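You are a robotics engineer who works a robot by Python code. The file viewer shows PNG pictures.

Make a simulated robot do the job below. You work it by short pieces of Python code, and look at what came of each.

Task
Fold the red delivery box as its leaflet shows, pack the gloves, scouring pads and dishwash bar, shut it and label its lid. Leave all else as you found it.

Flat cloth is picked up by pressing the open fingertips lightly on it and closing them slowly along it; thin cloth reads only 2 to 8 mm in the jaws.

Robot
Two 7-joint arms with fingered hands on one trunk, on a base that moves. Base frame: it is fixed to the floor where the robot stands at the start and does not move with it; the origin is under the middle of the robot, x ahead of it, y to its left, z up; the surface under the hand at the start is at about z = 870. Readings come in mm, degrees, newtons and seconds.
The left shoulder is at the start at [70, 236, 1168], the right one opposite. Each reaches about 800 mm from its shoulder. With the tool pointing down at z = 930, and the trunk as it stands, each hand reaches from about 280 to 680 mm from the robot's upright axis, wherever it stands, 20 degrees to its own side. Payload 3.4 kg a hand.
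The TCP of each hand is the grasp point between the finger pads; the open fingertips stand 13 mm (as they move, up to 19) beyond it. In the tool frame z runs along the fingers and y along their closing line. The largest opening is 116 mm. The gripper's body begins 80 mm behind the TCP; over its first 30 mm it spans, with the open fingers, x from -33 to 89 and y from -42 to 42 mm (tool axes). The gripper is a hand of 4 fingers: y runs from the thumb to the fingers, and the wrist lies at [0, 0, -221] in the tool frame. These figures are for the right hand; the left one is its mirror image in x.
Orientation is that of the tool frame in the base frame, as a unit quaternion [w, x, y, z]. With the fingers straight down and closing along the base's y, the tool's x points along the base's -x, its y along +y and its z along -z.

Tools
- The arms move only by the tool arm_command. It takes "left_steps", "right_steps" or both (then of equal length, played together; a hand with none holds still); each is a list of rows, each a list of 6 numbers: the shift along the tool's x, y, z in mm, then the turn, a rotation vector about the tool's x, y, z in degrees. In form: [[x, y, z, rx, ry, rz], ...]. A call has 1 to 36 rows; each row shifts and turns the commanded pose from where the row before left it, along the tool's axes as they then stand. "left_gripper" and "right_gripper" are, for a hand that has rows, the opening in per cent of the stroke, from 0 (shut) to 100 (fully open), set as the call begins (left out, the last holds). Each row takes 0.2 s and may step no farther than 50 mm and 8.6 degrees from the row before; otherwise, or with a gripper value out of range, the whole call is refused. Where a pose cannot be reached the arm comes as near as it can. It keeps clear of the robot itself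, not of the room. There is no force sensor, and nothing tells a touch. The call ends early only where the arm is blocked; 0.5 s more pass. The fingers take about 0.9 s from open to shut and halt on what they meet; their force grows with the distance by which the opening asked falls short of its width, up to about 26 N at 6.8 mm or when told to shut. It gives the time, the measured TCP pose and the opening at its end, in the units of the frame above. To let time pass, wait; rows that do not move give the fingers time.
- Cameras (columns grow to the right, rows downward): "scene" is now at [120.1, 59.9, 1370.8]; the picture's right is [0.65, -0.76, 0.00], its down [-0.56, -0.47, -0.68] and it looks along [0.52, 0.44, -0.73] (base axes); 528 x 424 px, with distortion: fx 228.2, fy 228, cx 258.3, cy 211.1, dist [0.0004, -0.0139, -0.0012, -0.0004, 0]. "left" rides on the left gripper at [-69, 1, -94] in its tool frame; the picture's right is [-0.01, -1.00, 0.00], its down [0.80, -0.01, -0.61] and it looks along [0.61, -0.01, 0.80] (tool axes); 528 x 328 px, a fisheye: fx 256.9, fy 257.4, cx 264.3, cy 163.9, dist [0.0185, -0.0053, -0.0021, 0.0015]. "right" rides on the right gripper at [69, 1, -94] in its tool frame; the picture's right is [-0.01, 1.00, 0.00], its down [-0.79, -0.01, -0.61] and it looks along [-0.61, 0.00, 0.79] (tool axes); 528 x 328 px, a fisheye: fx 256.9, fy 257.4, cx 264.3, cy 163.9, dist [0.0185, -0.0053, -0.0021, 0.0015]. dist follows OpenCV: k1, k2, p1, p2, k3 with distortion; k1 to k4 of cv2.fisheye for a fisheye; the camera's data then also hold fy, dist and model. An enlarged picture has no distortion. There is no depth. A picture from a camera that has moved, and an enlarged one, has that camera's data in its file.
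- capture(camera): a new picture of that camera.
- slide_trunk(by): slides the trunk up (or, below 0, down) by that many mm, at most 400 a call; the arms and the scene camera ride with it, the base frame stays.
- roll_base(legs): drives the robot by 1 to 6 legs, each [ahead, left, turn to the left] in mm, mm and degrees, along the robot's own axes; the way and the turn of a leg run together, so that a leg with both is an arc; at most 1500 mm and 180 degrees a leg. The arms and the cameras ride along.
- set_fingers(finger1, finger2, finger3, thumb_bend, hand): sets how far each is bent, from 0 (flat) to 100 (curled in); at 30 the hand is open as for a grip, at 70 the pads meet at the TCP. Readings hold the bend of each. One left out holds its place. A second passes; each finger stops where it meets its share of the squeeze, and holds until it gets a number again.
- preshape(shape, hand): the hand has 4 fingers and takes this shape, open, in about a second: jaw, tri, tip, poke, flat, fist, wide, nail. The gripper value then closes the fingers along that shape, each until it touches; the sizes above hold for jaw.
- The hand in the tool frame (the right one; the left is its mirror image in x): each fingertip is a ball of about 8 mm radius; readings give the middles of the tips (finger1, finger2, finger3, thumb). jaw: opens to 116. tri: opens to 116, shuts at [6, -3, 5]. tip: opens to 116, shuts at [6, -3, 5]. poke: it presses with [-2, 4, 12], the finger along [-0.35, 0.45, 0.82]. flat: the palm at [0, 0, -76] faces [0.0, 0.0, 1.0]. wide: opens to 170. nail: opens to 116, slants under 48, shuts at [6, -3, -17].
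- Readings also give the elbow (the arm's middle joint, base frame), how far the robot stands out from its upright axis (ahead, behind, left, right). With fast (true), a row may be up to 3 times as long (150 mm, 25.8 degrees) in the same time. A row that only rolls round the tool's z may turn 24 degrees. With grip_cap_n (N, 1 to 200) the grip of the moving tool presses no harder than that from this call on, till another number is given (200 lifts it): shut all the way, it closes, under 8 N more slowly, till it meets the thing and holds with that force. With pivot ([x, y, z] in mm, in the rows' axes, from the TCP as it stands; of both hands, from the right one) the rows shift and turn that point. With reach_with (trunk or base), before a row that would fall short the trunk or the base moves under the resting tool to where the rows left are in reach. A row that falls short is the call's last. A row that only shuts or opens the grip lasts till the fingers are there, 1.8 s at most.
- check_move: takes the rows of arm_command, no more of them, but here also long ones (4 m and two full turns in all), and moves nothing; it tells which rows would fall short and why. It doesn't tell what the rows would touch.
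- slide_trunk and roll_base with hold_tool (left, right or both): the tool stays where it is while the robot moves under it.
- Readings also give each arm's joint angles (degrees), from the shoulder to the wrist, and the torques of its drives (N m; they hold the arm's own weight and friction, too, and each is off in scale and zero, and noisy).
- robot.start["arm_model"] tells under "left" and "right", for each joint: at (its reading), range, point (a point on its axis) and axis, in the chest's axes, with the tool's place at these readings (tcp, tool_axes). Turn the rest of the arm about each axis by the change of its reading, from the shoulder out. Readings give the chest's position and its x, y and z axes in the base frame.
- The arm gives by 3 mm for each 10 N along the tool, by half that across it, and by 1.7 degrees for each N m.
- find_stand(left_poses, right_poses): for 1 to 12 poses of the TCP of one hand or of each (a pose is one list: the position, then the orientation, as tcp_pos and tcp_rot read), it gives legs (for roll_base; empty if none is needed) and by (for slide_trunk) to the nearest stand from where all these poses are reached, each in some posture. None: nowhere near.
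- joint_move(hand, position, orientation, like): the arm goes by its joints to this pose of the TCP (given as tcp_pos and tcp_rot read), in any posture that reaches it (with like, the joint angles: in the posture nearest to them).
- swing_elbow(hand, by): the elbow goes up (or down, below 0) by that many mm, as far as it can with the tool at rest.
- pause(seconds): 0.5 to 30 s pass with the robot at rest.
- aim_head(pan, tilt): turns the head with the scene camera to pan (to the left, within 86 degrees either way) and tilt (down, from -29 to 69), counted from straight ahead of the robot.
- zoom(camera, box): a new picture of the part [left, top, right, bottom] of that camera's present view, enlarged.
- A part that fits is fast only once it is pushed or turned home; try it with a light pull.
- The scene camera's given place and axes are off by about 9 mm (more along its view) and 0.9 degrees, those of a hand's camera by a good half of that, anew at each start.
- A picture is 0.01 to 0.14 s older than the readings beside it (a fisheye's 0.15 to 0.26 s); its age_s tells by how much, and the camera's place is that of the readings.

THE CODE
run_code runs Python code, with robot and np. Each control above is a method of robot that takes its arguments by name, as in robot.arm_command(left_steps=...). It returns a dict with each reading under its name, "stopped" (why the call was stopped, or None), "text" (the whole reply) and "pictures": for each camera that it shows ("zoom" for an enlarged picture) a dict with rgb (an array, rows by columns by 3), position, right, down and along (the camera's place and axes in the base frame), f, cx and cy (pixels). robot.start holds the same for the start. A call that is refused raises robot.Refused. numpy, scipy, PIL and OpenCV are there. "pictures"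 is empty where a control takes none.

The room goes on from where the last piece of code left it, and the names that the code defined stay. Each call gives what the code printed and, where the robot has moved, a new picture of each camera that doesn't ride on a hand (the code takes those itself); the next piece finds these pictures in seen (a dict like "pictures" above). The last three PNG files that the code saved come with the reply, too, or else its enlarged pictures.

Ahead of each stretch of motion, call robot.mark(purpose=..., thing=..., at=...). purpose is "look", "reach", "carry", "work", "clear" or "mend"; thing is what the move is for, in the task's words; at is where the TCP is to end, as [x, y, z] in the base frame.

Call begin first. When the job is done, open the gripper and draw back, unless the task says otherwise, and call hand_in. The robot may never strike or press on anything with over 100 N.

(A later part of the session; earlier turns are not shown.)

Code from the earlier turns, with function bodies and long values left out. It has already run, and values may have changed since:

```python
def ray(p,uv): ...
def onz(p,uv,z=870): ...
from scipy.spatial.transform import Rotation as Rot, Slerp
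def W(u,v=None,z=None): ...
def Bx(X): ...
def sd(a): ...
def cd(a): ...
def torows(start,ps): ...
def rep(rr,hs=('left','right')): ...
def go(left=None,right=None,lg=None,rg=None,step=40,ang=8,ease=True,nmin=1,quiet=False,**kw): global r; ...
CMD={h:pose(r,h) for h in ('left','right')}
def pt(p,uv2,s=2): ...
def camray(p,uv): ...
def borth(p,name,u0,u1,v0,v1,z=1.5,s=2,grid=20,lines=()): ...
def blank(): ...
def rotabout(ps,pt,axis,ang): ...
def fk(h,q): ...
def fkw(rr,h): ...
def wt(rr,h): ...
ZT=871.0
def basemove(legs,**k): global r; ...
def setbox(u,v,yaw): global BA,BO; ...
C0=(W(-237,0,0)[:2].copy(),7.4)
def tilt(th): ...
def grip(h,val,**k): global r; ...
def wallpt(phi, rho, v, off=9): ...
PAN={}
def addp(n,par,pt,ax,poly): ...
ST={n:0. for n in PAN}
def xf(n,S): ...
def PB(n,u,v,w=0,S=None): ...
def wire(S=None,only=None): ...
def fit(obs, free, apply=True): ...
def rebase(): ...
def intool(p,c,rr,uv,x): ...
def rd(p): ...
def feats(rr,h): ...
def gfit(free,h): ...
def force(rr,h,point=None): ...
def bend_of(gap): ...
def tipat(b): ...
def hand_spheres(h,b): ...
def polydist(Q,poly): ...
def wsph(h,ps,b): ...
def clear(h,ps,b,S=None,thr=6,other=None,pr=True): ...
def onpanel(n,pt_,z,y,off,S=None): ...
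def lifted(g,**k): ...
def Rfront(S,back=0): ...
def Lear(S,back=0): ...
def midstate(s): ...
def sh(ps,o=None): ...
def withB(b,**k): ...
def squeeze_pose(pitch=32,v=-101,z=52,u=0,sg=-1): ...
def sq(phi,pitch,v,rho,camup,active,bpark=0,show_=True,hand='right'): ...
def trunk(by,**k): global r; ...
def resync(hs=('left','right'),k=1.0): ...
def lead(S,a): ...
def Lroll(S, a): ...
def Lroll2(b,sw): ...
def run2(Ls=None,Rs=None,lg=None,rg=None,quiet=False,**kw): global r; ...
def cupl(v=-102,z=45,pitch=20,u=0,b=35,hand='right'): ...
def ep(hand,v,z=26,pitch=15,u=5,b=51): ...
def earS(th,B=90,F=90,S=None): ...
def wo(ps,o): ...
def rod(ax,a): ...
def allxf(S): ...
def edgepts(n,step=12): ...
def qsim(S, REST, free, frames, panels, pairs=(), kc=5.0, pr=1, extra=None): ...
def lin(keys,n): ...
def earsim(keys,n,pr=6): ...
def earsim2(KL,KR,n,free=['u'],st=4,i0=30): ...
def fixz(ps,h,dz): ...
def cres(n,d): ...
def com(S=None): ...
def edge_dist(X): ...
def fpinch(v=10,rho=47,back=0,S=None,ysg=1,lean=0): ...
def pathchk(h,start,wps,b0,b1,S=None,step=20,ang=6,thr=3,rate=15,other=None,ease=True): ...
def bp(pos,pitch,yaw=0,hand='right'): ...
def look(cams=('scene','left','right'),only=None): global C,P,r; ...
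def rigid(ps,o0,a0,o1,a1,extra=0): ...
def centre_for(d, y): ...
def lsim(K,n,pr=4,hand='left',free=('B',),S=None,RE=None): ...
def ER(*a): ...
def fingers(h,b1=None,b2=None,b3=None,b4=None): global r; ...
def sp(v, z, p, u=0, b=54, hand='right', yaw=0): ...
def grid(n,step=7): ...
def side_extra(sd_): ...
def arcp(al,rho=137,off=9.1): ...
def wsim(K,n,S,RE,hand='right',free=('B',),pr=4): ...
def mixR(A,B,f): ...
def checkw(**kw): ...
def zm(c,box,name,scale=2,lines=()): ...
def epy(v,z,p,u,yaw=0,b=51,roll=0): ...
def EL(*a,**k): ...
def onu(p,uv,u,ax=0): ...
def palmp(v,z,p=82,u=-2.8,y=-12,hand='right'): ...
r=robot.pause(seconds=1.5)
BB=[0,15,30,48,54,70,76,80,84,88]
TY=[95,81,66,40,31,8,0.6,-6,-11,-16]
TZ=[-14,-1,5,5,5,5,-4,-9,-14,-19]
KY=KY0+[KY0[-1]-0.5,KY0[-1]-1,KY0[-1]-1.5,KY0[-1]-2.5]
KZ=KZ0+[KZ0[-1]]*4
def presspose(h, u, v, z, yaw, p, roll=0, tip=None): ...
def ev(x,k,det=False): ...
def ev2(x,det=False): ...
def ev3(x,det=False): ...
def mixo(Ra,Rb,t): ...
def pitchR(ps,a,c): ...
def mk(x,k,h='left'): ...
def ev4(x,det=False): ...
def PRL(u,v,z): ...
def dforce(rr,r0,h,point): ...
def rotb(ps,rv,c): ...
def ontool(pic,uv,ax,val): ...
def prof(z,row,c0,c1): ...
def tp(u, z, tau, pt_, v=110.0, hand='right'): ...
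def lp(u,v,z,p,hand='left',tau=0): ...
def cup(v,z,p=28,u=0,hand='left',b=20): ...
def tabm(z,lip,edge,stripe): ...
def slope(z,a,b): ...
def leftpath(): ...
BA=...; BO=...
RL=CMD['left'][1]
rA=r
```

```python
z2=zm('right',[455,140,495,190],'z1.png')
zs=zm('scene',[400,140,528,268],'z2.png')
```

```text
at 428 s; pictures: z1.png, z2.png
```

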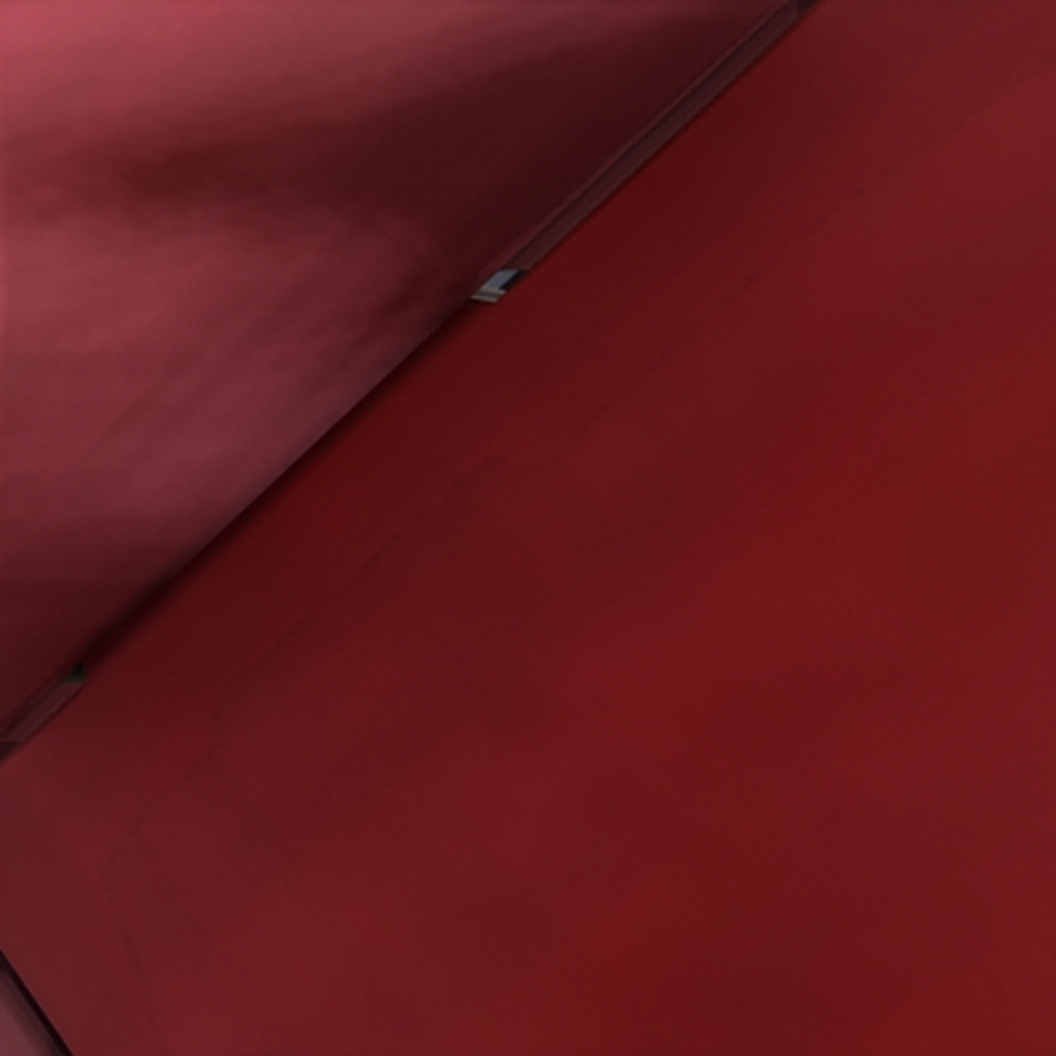

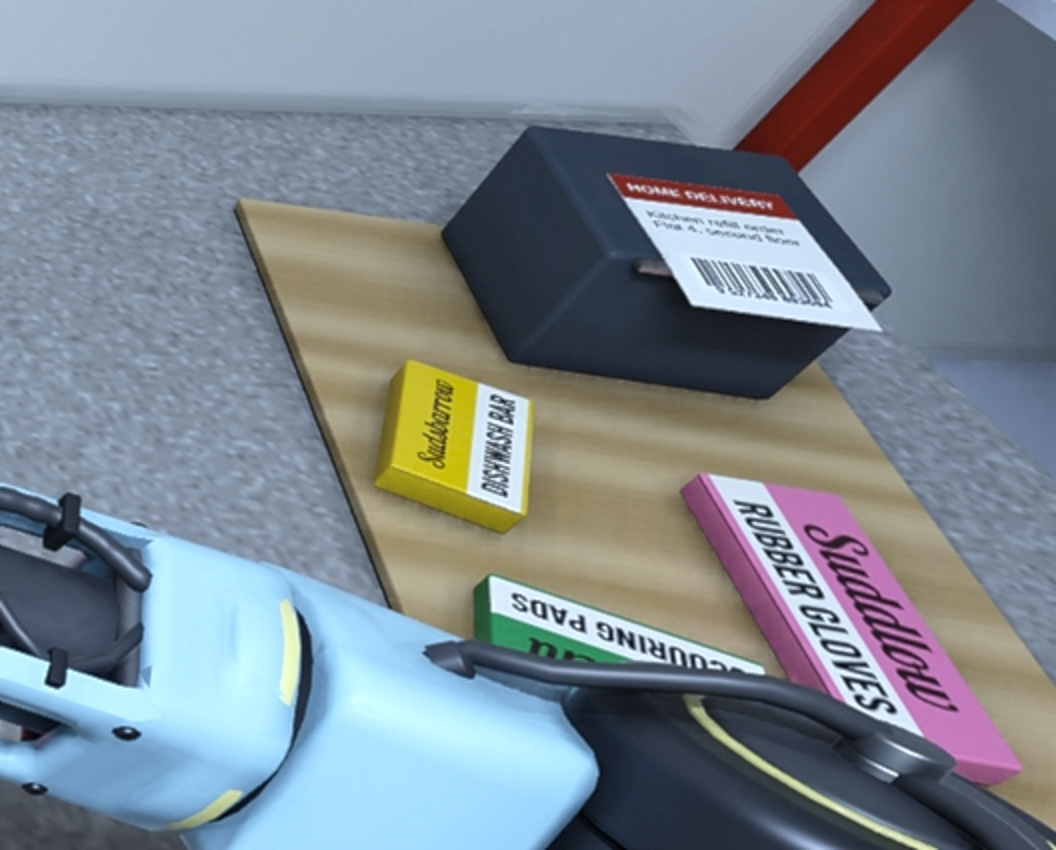

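```python
print(C0, BO, BA)
def Cx(X):
    d=np.asarray(X,float)[:2]-C0[0]; return np.array([d@[cd(C0[1]),sd(C0[1])],d@[-sd(C0[1]),cd(C0[1])],X[2]-ZT if len(X)>2 else 0])
def CW(a,b,z): return np.array([*(np.array(C0[0])+a*np.array([cd(C0[1]),sd(C0[1])])+b*np.array([-sd(C0[1]),cd(C0[1])])),ZT+z])
def oc(p,uv,z,s=2): return Cx(onz(p,pt(None,uv,s),ZT+z)).round(1)
def hgt(p,bot,top,z0,s=2):
    X=onz(p,pt(None,bot,s),ZT+z0); d=ray(p,pt(None,top,s)); o=p['position']; t=((X-o)[:2]@d[:2])/(d[:2]@d[:2]); return round(o[2]+t*d[2]-ZT,1)
print('box',Cx([*BO,ZT]),'robot',Cx([*r['robot x, y, heading'][:2],ZT]))
print('board',oc(zs,(241,199),6),oc(zs,(233,209),0),hgt(zs,(233,209),(241,199),0),oc(zs,(398,612),6),oc(zs,(820,366),6),oc(zs,(1055,700),6))
zb=6
print('bar h',hgt(zs,(375,485),(390,467),zb),hgt(zs,(503,533),(526,515),zb))
print('gloves h',hgt(zs,(681,490),(698,473),zb),'disp h',hgt(zs,(513,361),(610,254),zb),hgt(zs,(768,398),(890,290),zb))
print('bar',[oc(zs,q,22) for q in [(390,467),(409,360),(534,400),(526,515)]])
print('gloves',[oc(zs,q,22) for q in [(698,473),(838,493),(1021,768)]])
print('pads',[oc(zs,q,30) for q in [(489,575),(762,667)]])
print('disp',[oc(zs,q,zb) for q in [(441,232),(513,361),(768,398)]])
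print('label',[oc(zs,q,90) for q in [(607,173),(777,193),(883,331),(692,306)]])
```

```text
(array([258.72741998, 427.77481154]), 7.4) [321.68605256 443.03652637] 19.3611630215555
box [64.39990202  7.02580784  0.        ] robot [-372.4829762    17.44464924    0.        ]
board [ 471.7 -556.2    6. ] [ 470.  -554.2    0. ] 7.5 [ 176.1 -499.9    6. ] [ 348.  -797.5    6. ] [ 143.9 -757.6    6. ]
bar h 18.5 20.0
gloves h 17.5 disp h 76.6 77.6
bar [array([ 249.3, -522.2,   22. ]), array([ 323.4, -567.7,   22. ]), array([ 298.1, -615. ,   22. ]), array([ 222.7, -570. ,   22. ])]
gloves [array([ 253.3, -665.3,   22. ]), array([ 244.1, -722.7,   22. ]), array([  98.7, -694.7,   22. ])]
pads [array([ 179.9, -525.5,   30. ]), array([ 137. , -612.9,   30. ])]
disp [array([ 447.7, -656.9,    6. ]), array([ 343., -640.,    6.]), array([ 322.6, -755. ,    6. ])]
label [array([ 391. , -654.6,   90. ]), array([ 379.3, -728.8,   90. ]), array([ 280.2, -709.9,   90. ]), array([ 292.5, -634.8,   90. ])]
at 428 s; pictures: none, as the robot has not moved
```

```python
print(dict(zip(BB,zip(TY,TZ,KY,KZ))))
ST.update(sL=90,iL=90,sR=90,iR=90,oR=90)
RR=sp(100,50,90,0,54,'right')[1]
robot.mark(purpose='reach',thing='side walls of the red box',at=W(0,-110,52).tolist())
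p0=Bx(CMD['right'][0])
Lw=[(W(3,99,94),RL),(W(3,103,100),RL),(W(3,108,100),RL),(W(3,108.5,97),RL)]
Rw=[(W(p0+[0,0,25]),CMD['right'][1]),(W(3,-45,80),mixo(CMD['right'],(W(0,0,0),RR),.6)[1]) if False else (W(4,-45,80),RR),(W(0,-80,104),RR),(W(0,-110,100),RR)]
pathchk('right',CMD['right'],Rw,[61,88,35,60],[54]*4)
```

```text
{0: (95, -14, 63, -50), 15: (81, -1, 58, -48), 30: (66, 5, 54, -46), 48: (40, 5, 53, -43), 54: (31, 5, 49.4, -43), 70: (8, 5, 35.5, -39), 76: (0.6, -4, 35.0, -39), 80: (-6, -9, 34.5, -39), 84: (-11, -14, 34.0, -39), 88: (-16, -19, 33.0, -39)}
right 9 rows {'tip1/base': (-1.5, 0.5), 'tip4/base': (-1.5, 0.5), 'tip1/counter': (0.8, 0.5), 'tip4/counter': (0.8, 0.5)}
at 428 s; pictures: none, as the robot has not moved
```

```python
go(left=Lw,right=Rw,lg=26,rg=26,step=22)
look(only=['base','F','oL','oR','B'])
```

```text
t 431.1 rows 8
left tcp [ -0.3 109.4  95. ] err [-3.3  0.9 -2. ] [-0.3 -0.4  0.4] w 44.8 bend [55.0, 55.0, 54.0, 54.0] 
   tips [[-19.6, 78.7, 89.8], [18.7, 79.7, 89.6], [18.5, 140.0, 91.0], [-19.2, 139.5, 90.5]] 
   q [69.8, 38.0, -70.1, 115.0, 77.9, -102.7, -2.9] tau [8.2, 1.32, 5.6, 2.11, -0.02, -0.06, 0.06]
right tcp [   0.2 -111.6   96.5] err [ 0.2 -1.6 -3.5] [-1.   1.   0.1] w 44.5 bend [55.0, 55.0, 54.0, 55.0] 
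   tips [[-19.2, -81.0, 92.2], [19.6, -81.0, 91.7], [19.2, -142.7, 91.6], [-17.3, -142.0, 92.1]] 
   q [73.7, 32.5, -71.8, 100.2, 77.9, -102.6, -39.5] tau [12.25, 0.99, 7.73, 0.89, -0.07, 0.04, 0.15]
at 431 s; pictures: scene, scene.png, left.png, right.png
```

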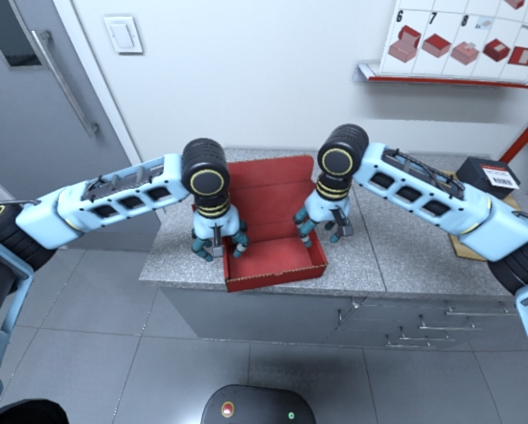

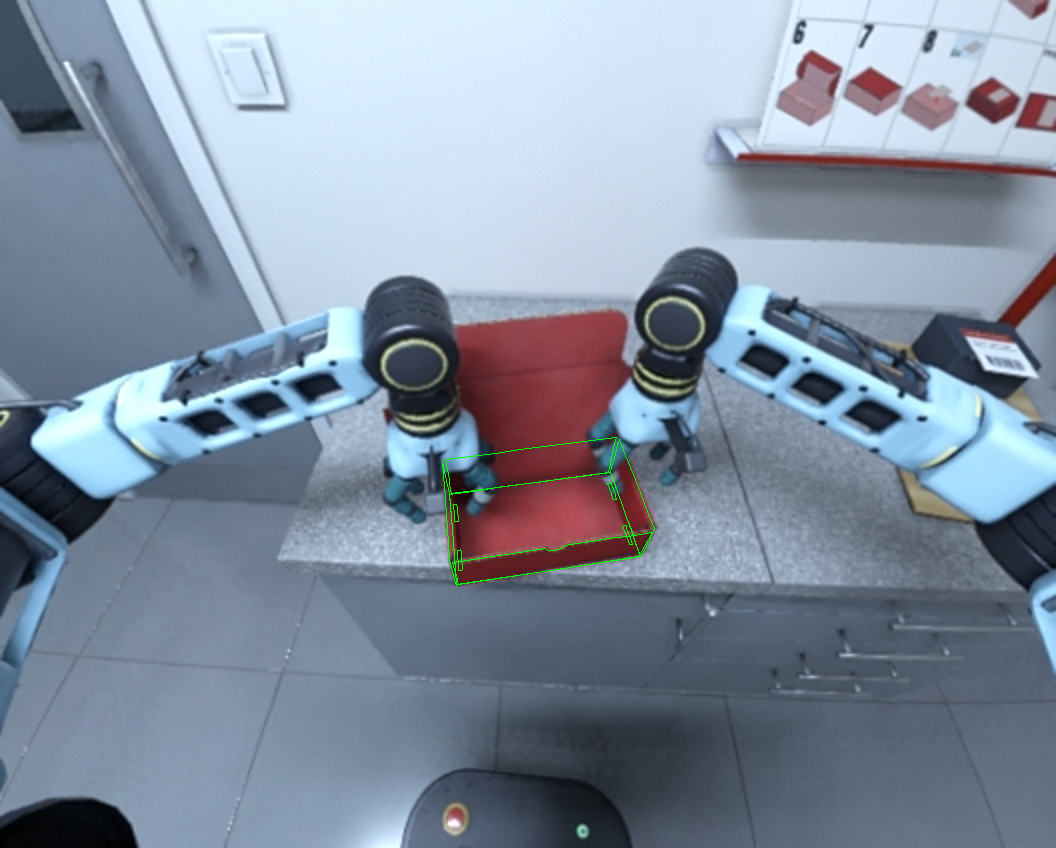

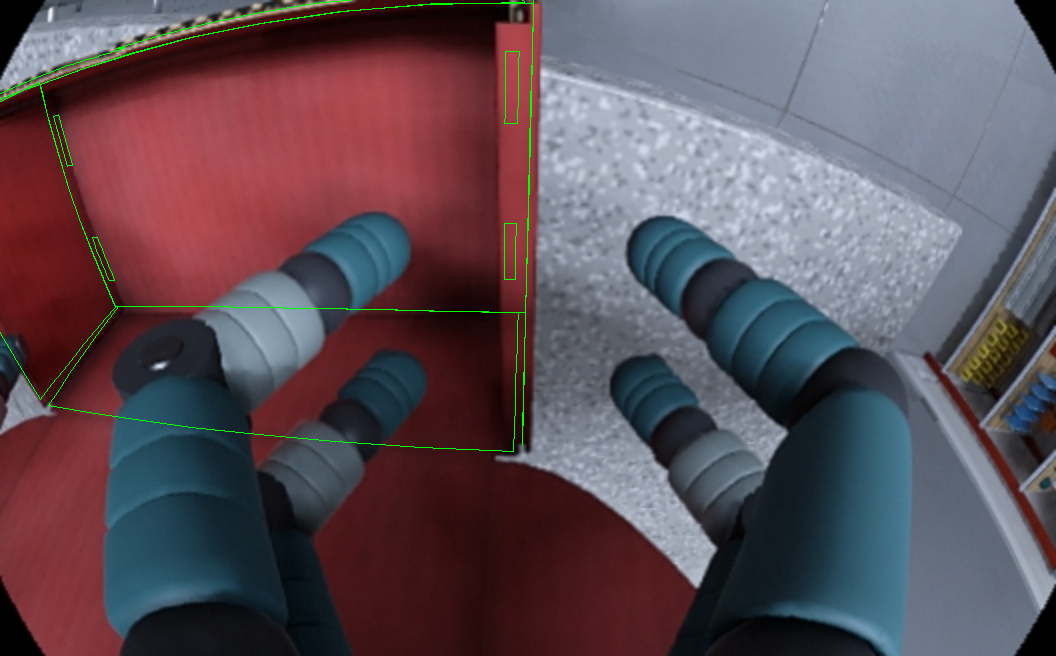

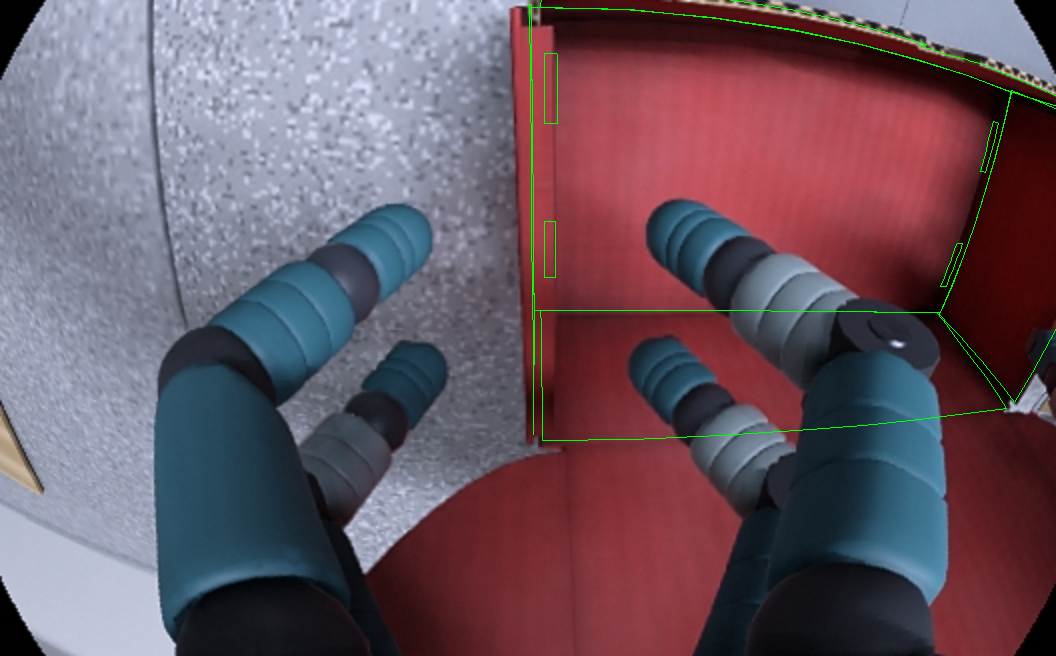

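```python
z1=zm('right',[455,50,510,160],'z1.png')
z2=zm('left',[15,45,70,155],'z2.png')
```

```text
at 431 s; pictures: z1.png, z2.png
```

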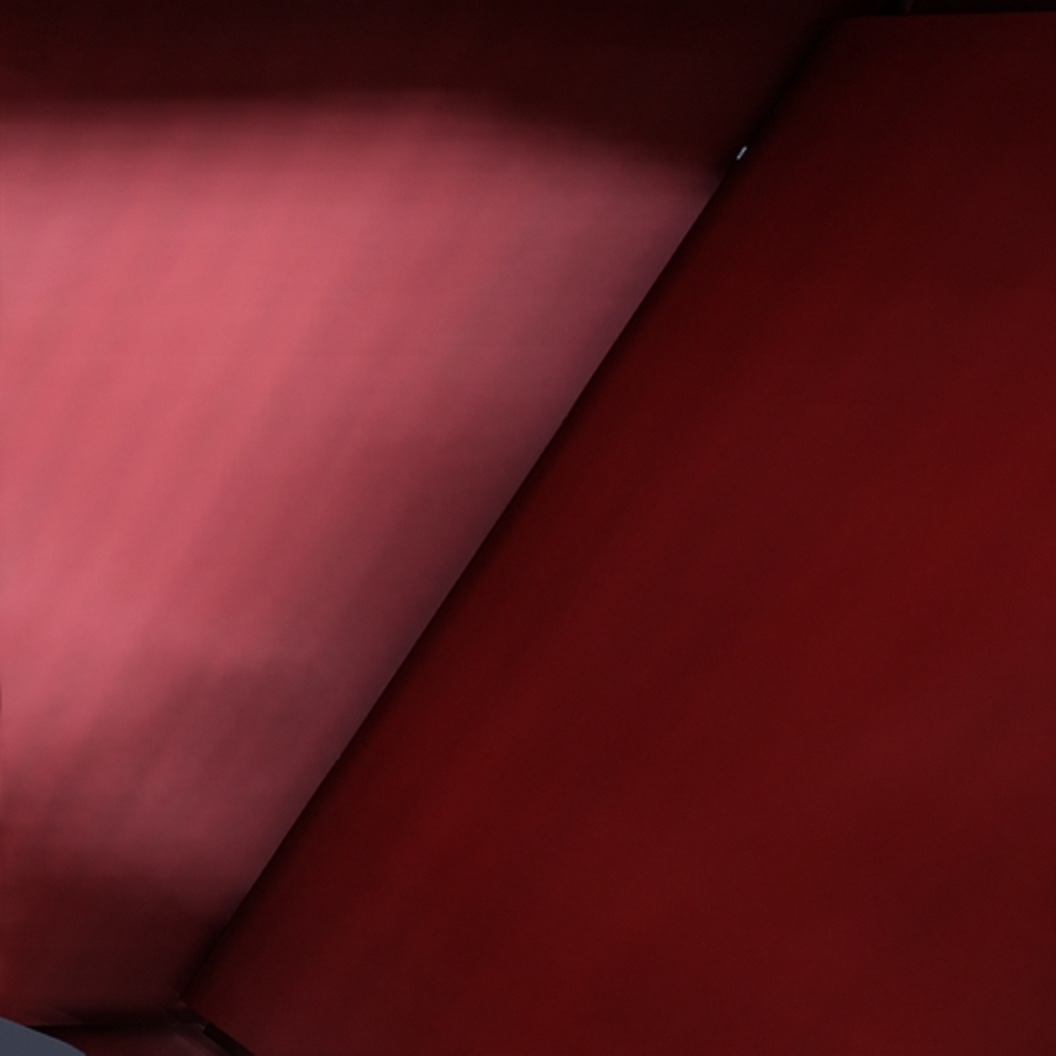

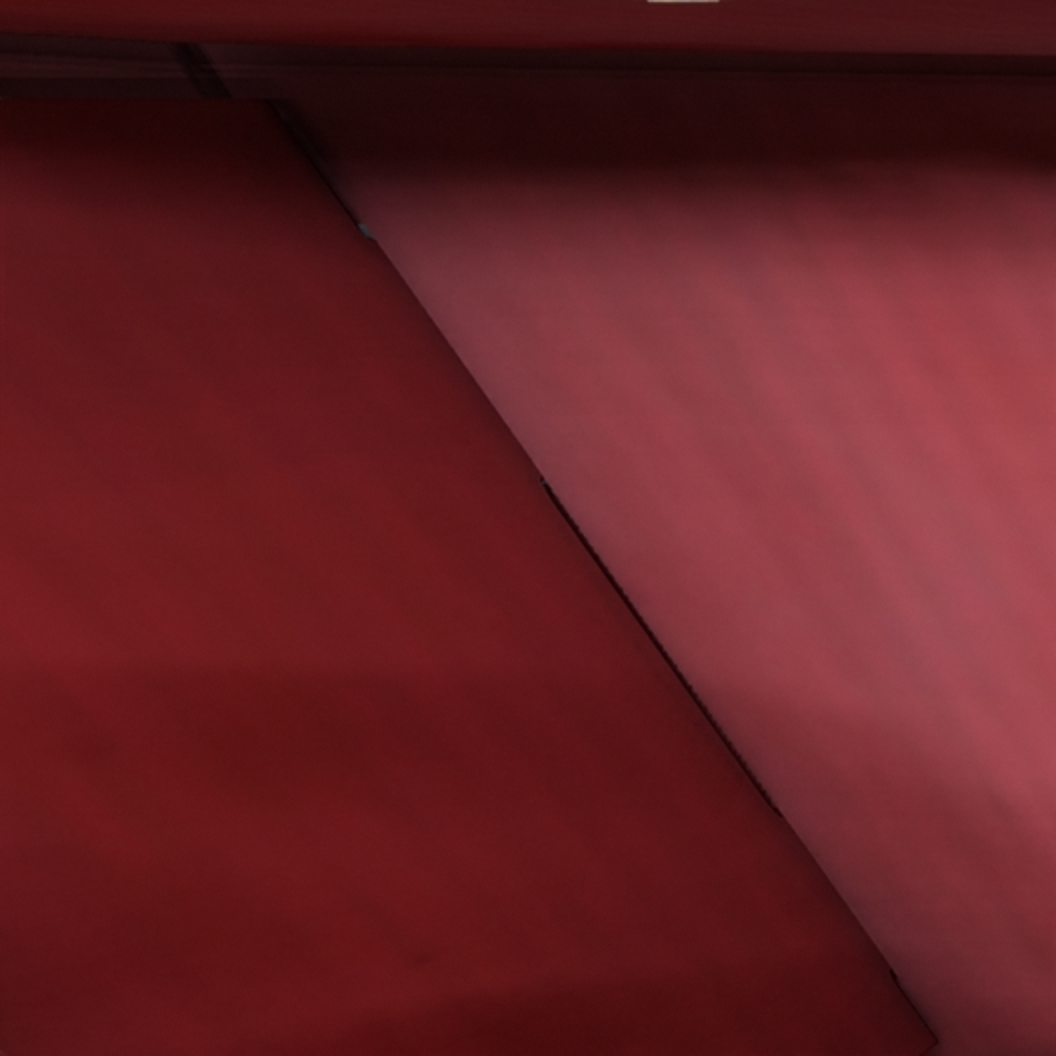

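```python
go(left=[(W(3,108.5,60),RL)],right=[(W(0,-110.3,61),RR)],step=14,lg=18,rg=18)
r=robot.arm_command(left_steps=[[0]*6],right_steps=[[0]*6],left_gripper=0,right_gripper=0,grip_cap_n=9); rep(r)
base=np.array(r['robot x, y, heading']); tgt=CW(-335,-340,0)[:2]
Qb=Rot.from_euler('z',base[2],degrees=True).as_matrix()
leg=[*(Qb.T@np.array([*(tgt-base[:2]),0]))[:2],7.4-base[2]]; print(leg)
# where the box must be before the roll
newc=np.array([*base[:2],ZT])+Qb@np.array([460,40,0]); dy=base[2]-BA; print(Bx(newc),dy)
c0=W(0,-1,0)
def moved(ps,f,dz): 
    Q=Rot.from_euler('z',dy*f,degrees=True).as_matrix(); return (c0+(newc-c0)*f+Q@(ps[0]-c0)+[0,0,dz],Q@ps[1])
L0,R0_=CMD['left'],CMD['right']
fs=[(0,8),(.08,15),(.3,18),(.6,18),(.85,18),(1,18)]
for h,p in (('left',L0),('right',R0_)):
    print(robot.check_move(**{h+'_steps':torows(CMD[h],[moved(p,f,z) for f,z in fs])})['text'][:300])
```

```text
t 432.2 rows 3
left tcp [ -1.1 110.6  58.5] err [-4.1  2.1 -1.5] [-0.2 -0.4  0.4] w 27.8 bend [61.0, 61.0, 60.0, 60.0] 
   tips [[-20.3, 90.2, 54.5], [18.1, 89.1, 55.1], [18.7, 132.7, 54.8], [-20.8, 132.2, 53.0]] 
   q [66.3, 38.5, -72.8, 114.3, 73.4, -98.9, -4.2] tau [7.69, 1.38, 5.75, 2.7, -0.06, 0.01, 0.01]
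right tcp [  -0.5 -111.5   59. ] err [-0.5 -1.2 -2. ] [-0.9  0.9  0.1] w 30.3 bend [60.0, 60.0, 61.0, 59.0] 
   tips [[-20.3, -89.7, 54.2], [19.2, -90.2, 54.0], [18.8, -133.7, 55.1], [-19.1, -134.2, 54.9]] 
   q [70.1, 32.8, -74.1, 99.5, 74.2, -98.6, -40.4] tau [11.82, 0.89, 7.42, 0.92, -0.15, 0.1, 0.09]
left tcp [ -0.9 110.8  58.5] err [-3.9  2.3 -1.5] [-0.2 -0.4  0.4] w 2.6 bend [67.0, 67.0, 70.0, 70.0] 
   tips [[-19.3, 98.1, 53.3], [17.8, 98.8, 53.3], [18.0, 119.9, 53.8], [-19.8, 119.7, 53.6]] 
   q [66.3, 38.6, -72.8, 114.4, 73.3, -98.8, -4.3] tau [8.6, 0.65, 6.25, 2.55, -0.02, 0.23, 0.02]
right tcp [  -1.3 -111.    58.6] err [-1.3 -0.7 -2.4] [-0.9  1.   0.3] w 6.1 bend [68.0, 68.0, 69.0, 68.0] 
   tips [[-20.9, -99.7, 54.6], [17.6, -99.7, 54.7], [17.9, -120.8, 54.2], [-19.7, -119.6, 54.8]] 
   q [70.1, 32.8, -74.0, 99.7, 74.2, -98.8, -40.3] tau [12.65, 0.3, 8.0, 1.67, 0.22, 0.3, 0.15]
[np.float64(46.8269418248917), np.float64(-356.3409719593395), np.float64(1.5)]
[31.43617779 32.55546802  0.        ] -13.461163021555501
every row is in reach
left fingertips at the last pose, as now bent (base frame): [[310.0, 580.0, 943.0], [348.0, 584.0, 943.0], [345.0, 605.0, 944.0], [308.0, 601.0, 943.0]]
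every row is in reach
right fingertips at the last pose, as now bent (base frame): [[332.0, 384.0, 943.0], [370.0, 387.0, 943.0], [372.0, 367.0, 943.0], [335.0, 364.0, 943.0]]
at 435 s; pictures: scene
```

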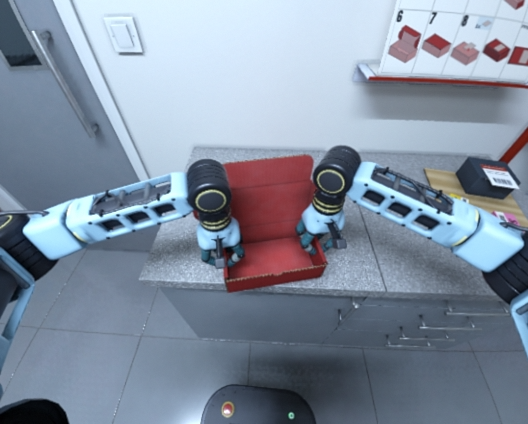

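```python
robot.mark(purpose='carry',thing='red delivery box',at=CW(125,-410,60).tolist())
run2([moved(L0,f,z) for f,z in fs],[moved(R0_,f,z) for f,z in fs])
BO=newc[:2].copy(); BA=base[2]
look(only=())
```

```text
t 436.5 rows 6
left tcp [ 55.4 140.3  77.7] err [-4.5  2.  -0.3] [-0.4 -0.5  0.9] w 2.6 bend [67.0, 68.0, 69.0, 70.0] 
   tips [[34.6, 132.0, 72.5], [72.1, 125.5, 72.5], [75.8, 144.9, 73.0], [38.9, 153.2, 72.8]] 
   q [70.7, 42.4, -71.8, 106.5, 77.1, -98.1, -28.2] tau [9.28, 0.08, 6.35, 2.84, 0.18, 0.41, 0.08]
right tcp [  5.6 -75.5  74.5] err [-0.4 -1.7 -4.5] [-0.8  1.   0.3] w 5.9 bend [68.0, 68.0, 69.0, 69.0] 
   tips [[-10.7, -60.0, 70.4], [26.7, -69.0, 70.7], [22.1, -89.6, 70.2], [-14.8, -81.8, 70.9]] 
   q [71.2, 26.2, -72.6, 97.1, 74.4, -101.6, -23.5] tau [12.12, -0.77, 8.36, 1.67, 0.14, 0.73, 0.24]
at 437 s; pictures: scene, scene.png, left.png, right.png
```

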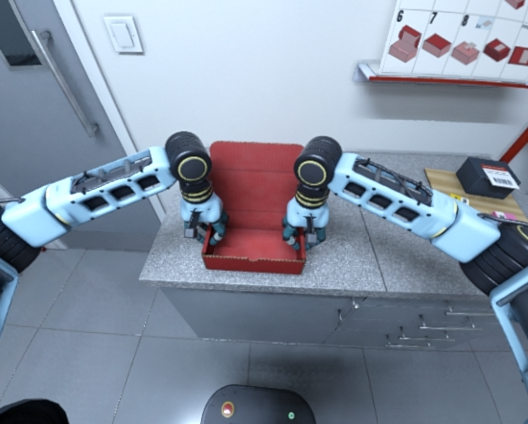

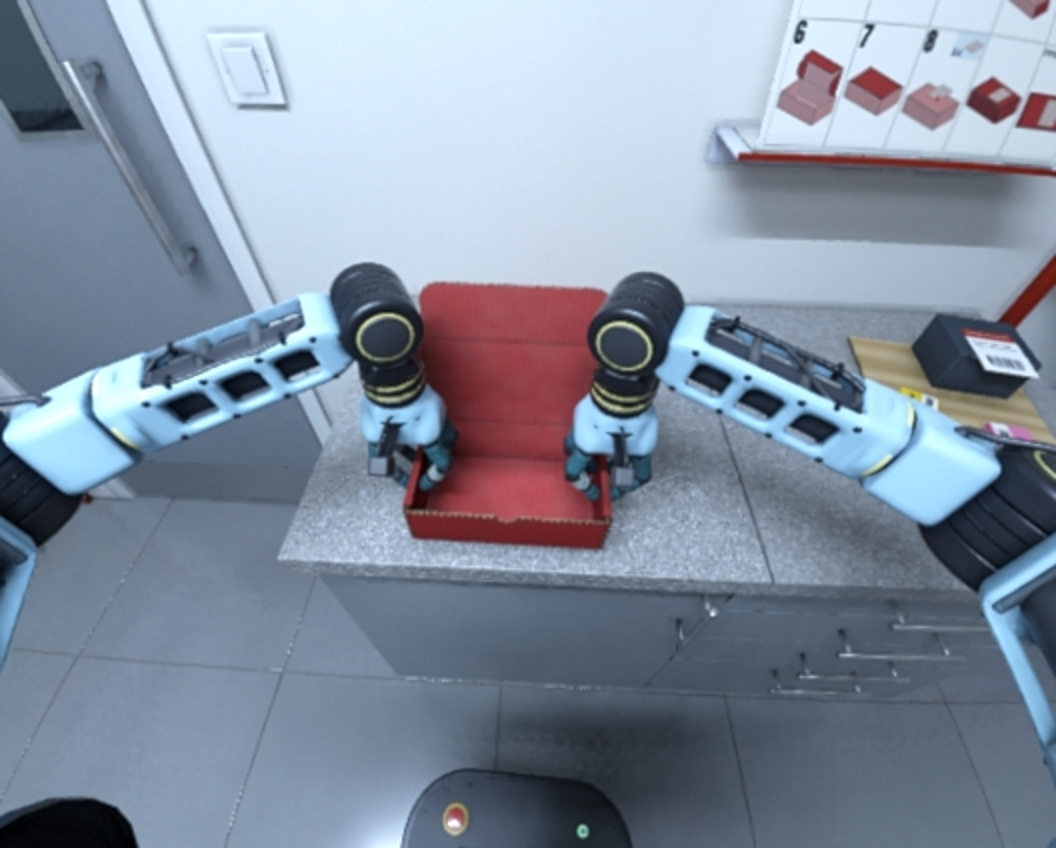

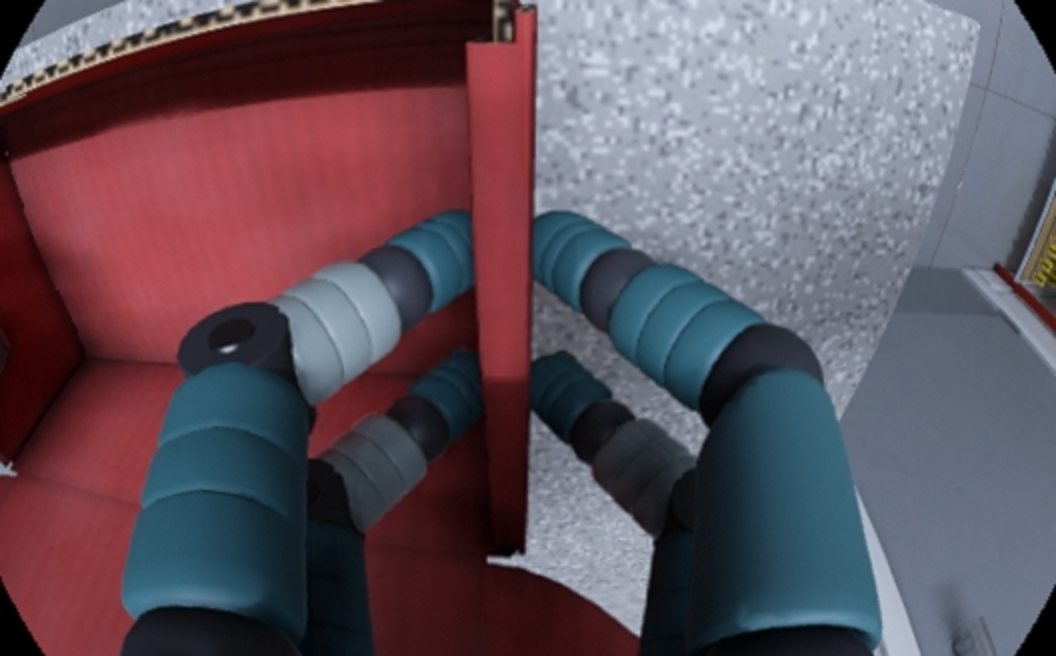

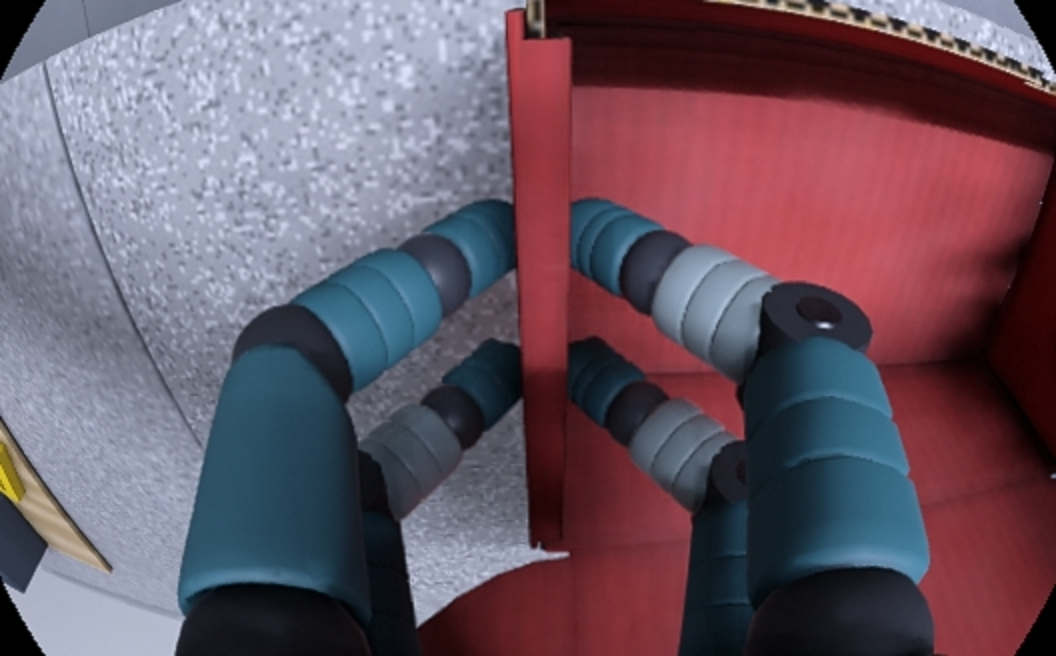

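```python
basemove([[float(x) for x in leg]])
b1=np.array(r['robot x, y, heading']); Q1=Rot.from_euler('z',b1[2],degrees=True).as_matrix()
BO=(np.array([*b1[:2],0])+Q1@np.array([460,40,0]))[:2]; BA=b1[2]
print('box in counter frame',Cx([*BO,ZT]),'robot',Cx([*b1[:2],ZT]))
rep(r)
look(only=['base','F','oL','oR','B','lid','tuck','fL','fR'])
```

```text
base [-24.6  48.1   7.3] stopped None t 439.5
left tcp [  45.  -232.5   77.7] err [-6.2  2.9 -0.3] [-0.1 -0.6  1.1] w 2.6 bend [68.0, 68.0, 69.0, 70.0] 
   tips [[27.1, -245.9, 72.5], [65.0, -242.5, 72.5], [63.5, -222.8, 73.1], [25.8, -224.4, 72.8]] 
   q [70.7, 42.4, -71.8, 106.4, 77.0, -98.1, -28.3] tau [9.01, -1.06, 6.48, 2.61, 0.33, 0.45, 0.12]
right tcp [  54.  -452.7   75.9] err [ 0.5  1.5 -3.1] [-0.9  0.7  0.6] w 6.8 bend [68.0, 68.0, 69.0, 68.0] 
   tips [[34.2, -442.1, 71.8], [72.6, -440.9, 72.1], [73.6, -462.0, 71.6], [35.7, -462.5, 72.7]] 
   q [71.2, 26.1, -72.6, 97.0, 74.3, -101.5, -23.6] tau [12.55, -0.11, 8.13, 1.79, 0.17, 0.73, 0.23]
box in counter frame [ 130.20103675 -300.82414958    0.        ] robot [-329.86807577 -340.02123761    0.        ]
left tcp [ -3.1 112.6  77.7] err [-6.1  3.1 -0.3] [-0.2 -0.6  1.1] w 2.6 bend [68.0, 68.0, 69.0, 70.0] 
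   tips [[-21.3, 99.6, 72.5], [16.6, 102.1, 72.5], [15.7, 121.8, 73.1], [-22.1, 121.2, 72.8]] 
   q [70.7, 42.4, -71.8, 106.4, 77.0, -98.1, -28.3] tau [9.01, -1.06, 6.48, 2.61, 0.33, 0.45, 0.12]
right tcp [   0.5 -107.8   75.9] err [ 0.5  1.5 -3.1] [-0.9  0.7  0.6] w 6.8 bend [68.0, 68.0, 69.0, 68.0] 
   tips [[-19.1, -96.6, 71.8], [19.5, -96.4, 72.1], [19.9, -117.5, 71.6], [-18.0, -117.1, 72.7]] 
   q [71.2, 26.1, -72.6, 97.0, 74.3, -101.5, -23.6] tau [12.55, -0.11, 8.13, 1.79, 0.17, 0.73, 0.23]
at 439 s; pictures: scene, scene.png, left.png, right.png
```

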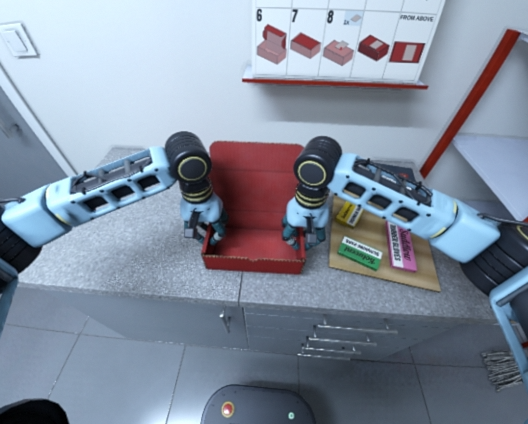

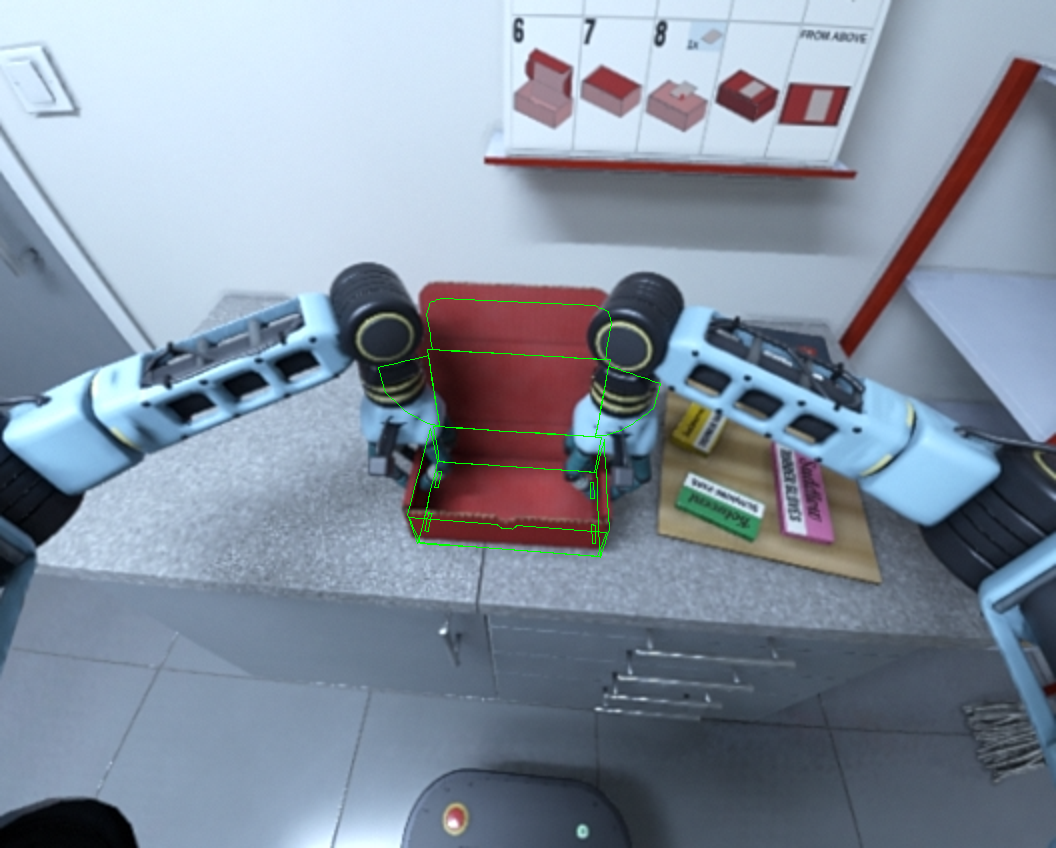

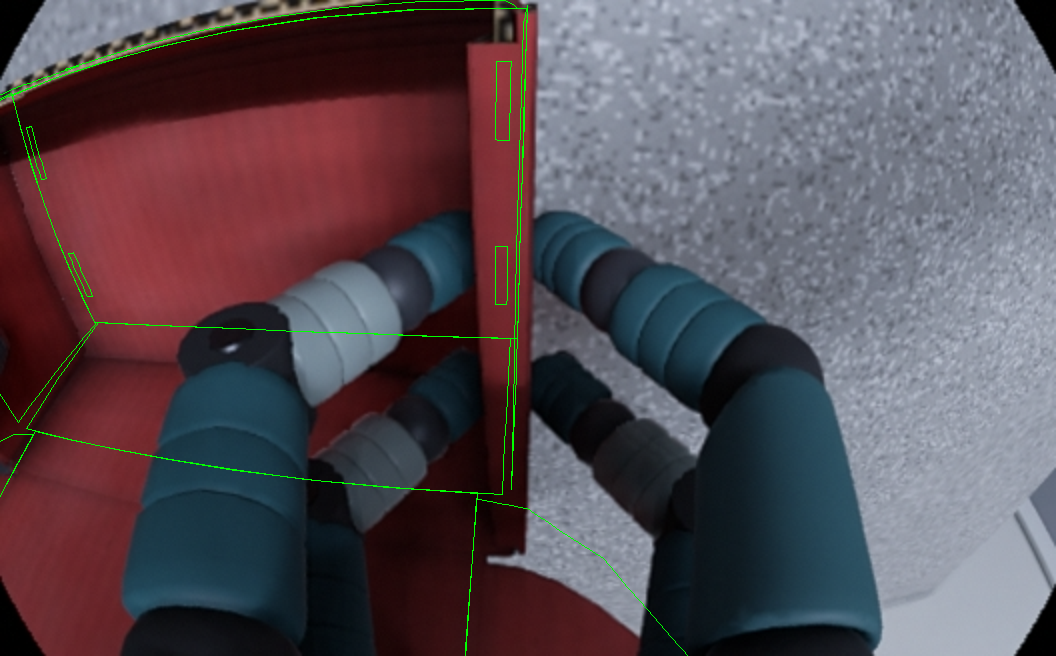

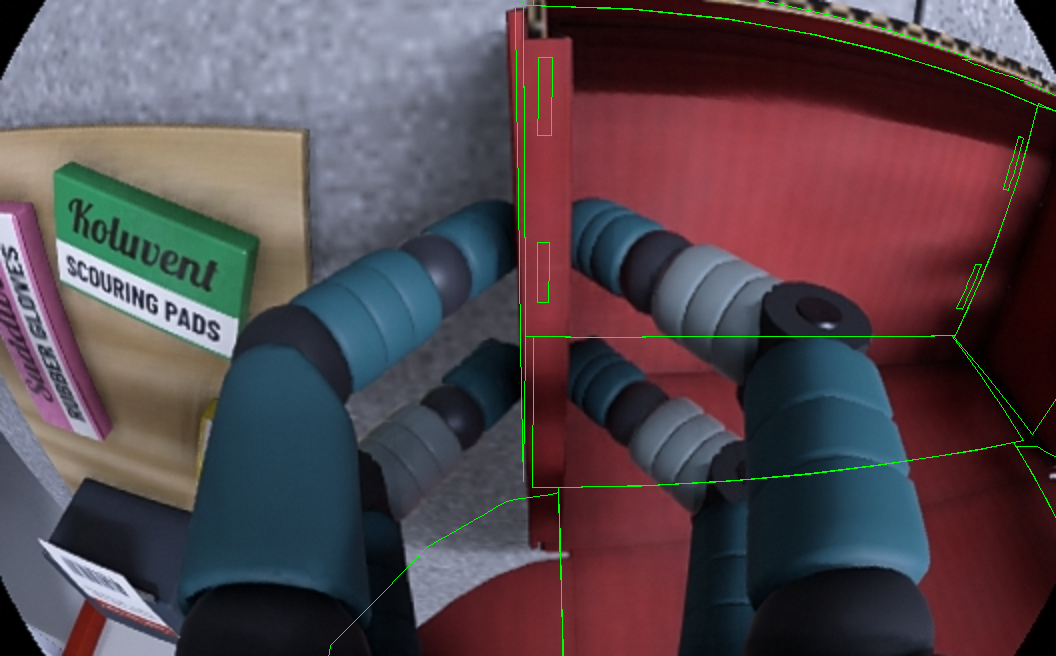

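```python
print(np.round(PAN['fL']['poly'],1).tolist(), {k:v for k,v in PAN['fL'].items() if k!='poly'})
print(np.round(PAN['tuck']['poly'],1).tolist(), {k:v for k,v in PAN['tuck'].items() if k!='poly'})
print(np.round(PAN['lid']['poly'],1).tolist(), {k:v for k,v in PAN['lid'].items() if k!='poly'})
zs=zm('scene',[322,190,446,290],'z1.png')
zr=zm('right',[0,55,170,240],'z2.png')
zl=zm('scene',[250,5,440,85],'z3.png')
```

```text
[[137, 102], [140, 118], [157, 141], [190, 164], [229, 164], [250, 102]] {'par': 'lid', 'pt': array([  0., 102.,   0.]), 'ax': array([1., 0., 0.])}
[[259.0, 96.5], [305.0, 96.5], [319.0, 91.0], [324.5, 77.0], [324.5, -77.0], [319.0, -91.0], [305.0, -96.5], [259.0, -96.5]] {'par': 'lid', 'pt': array([259.,   0.,   0.]), 'ax': array([ 0., -1.,  0.])}
[[135, 102], [259, 102], [259, -102], [135, -102]] {'par': 'B', 'pt': array([135.,   0.,   0.]), 'ax': array([ 0., -1.,  0.])}
at 439 s; pictures: z1.png, z2.png, z3.png
```

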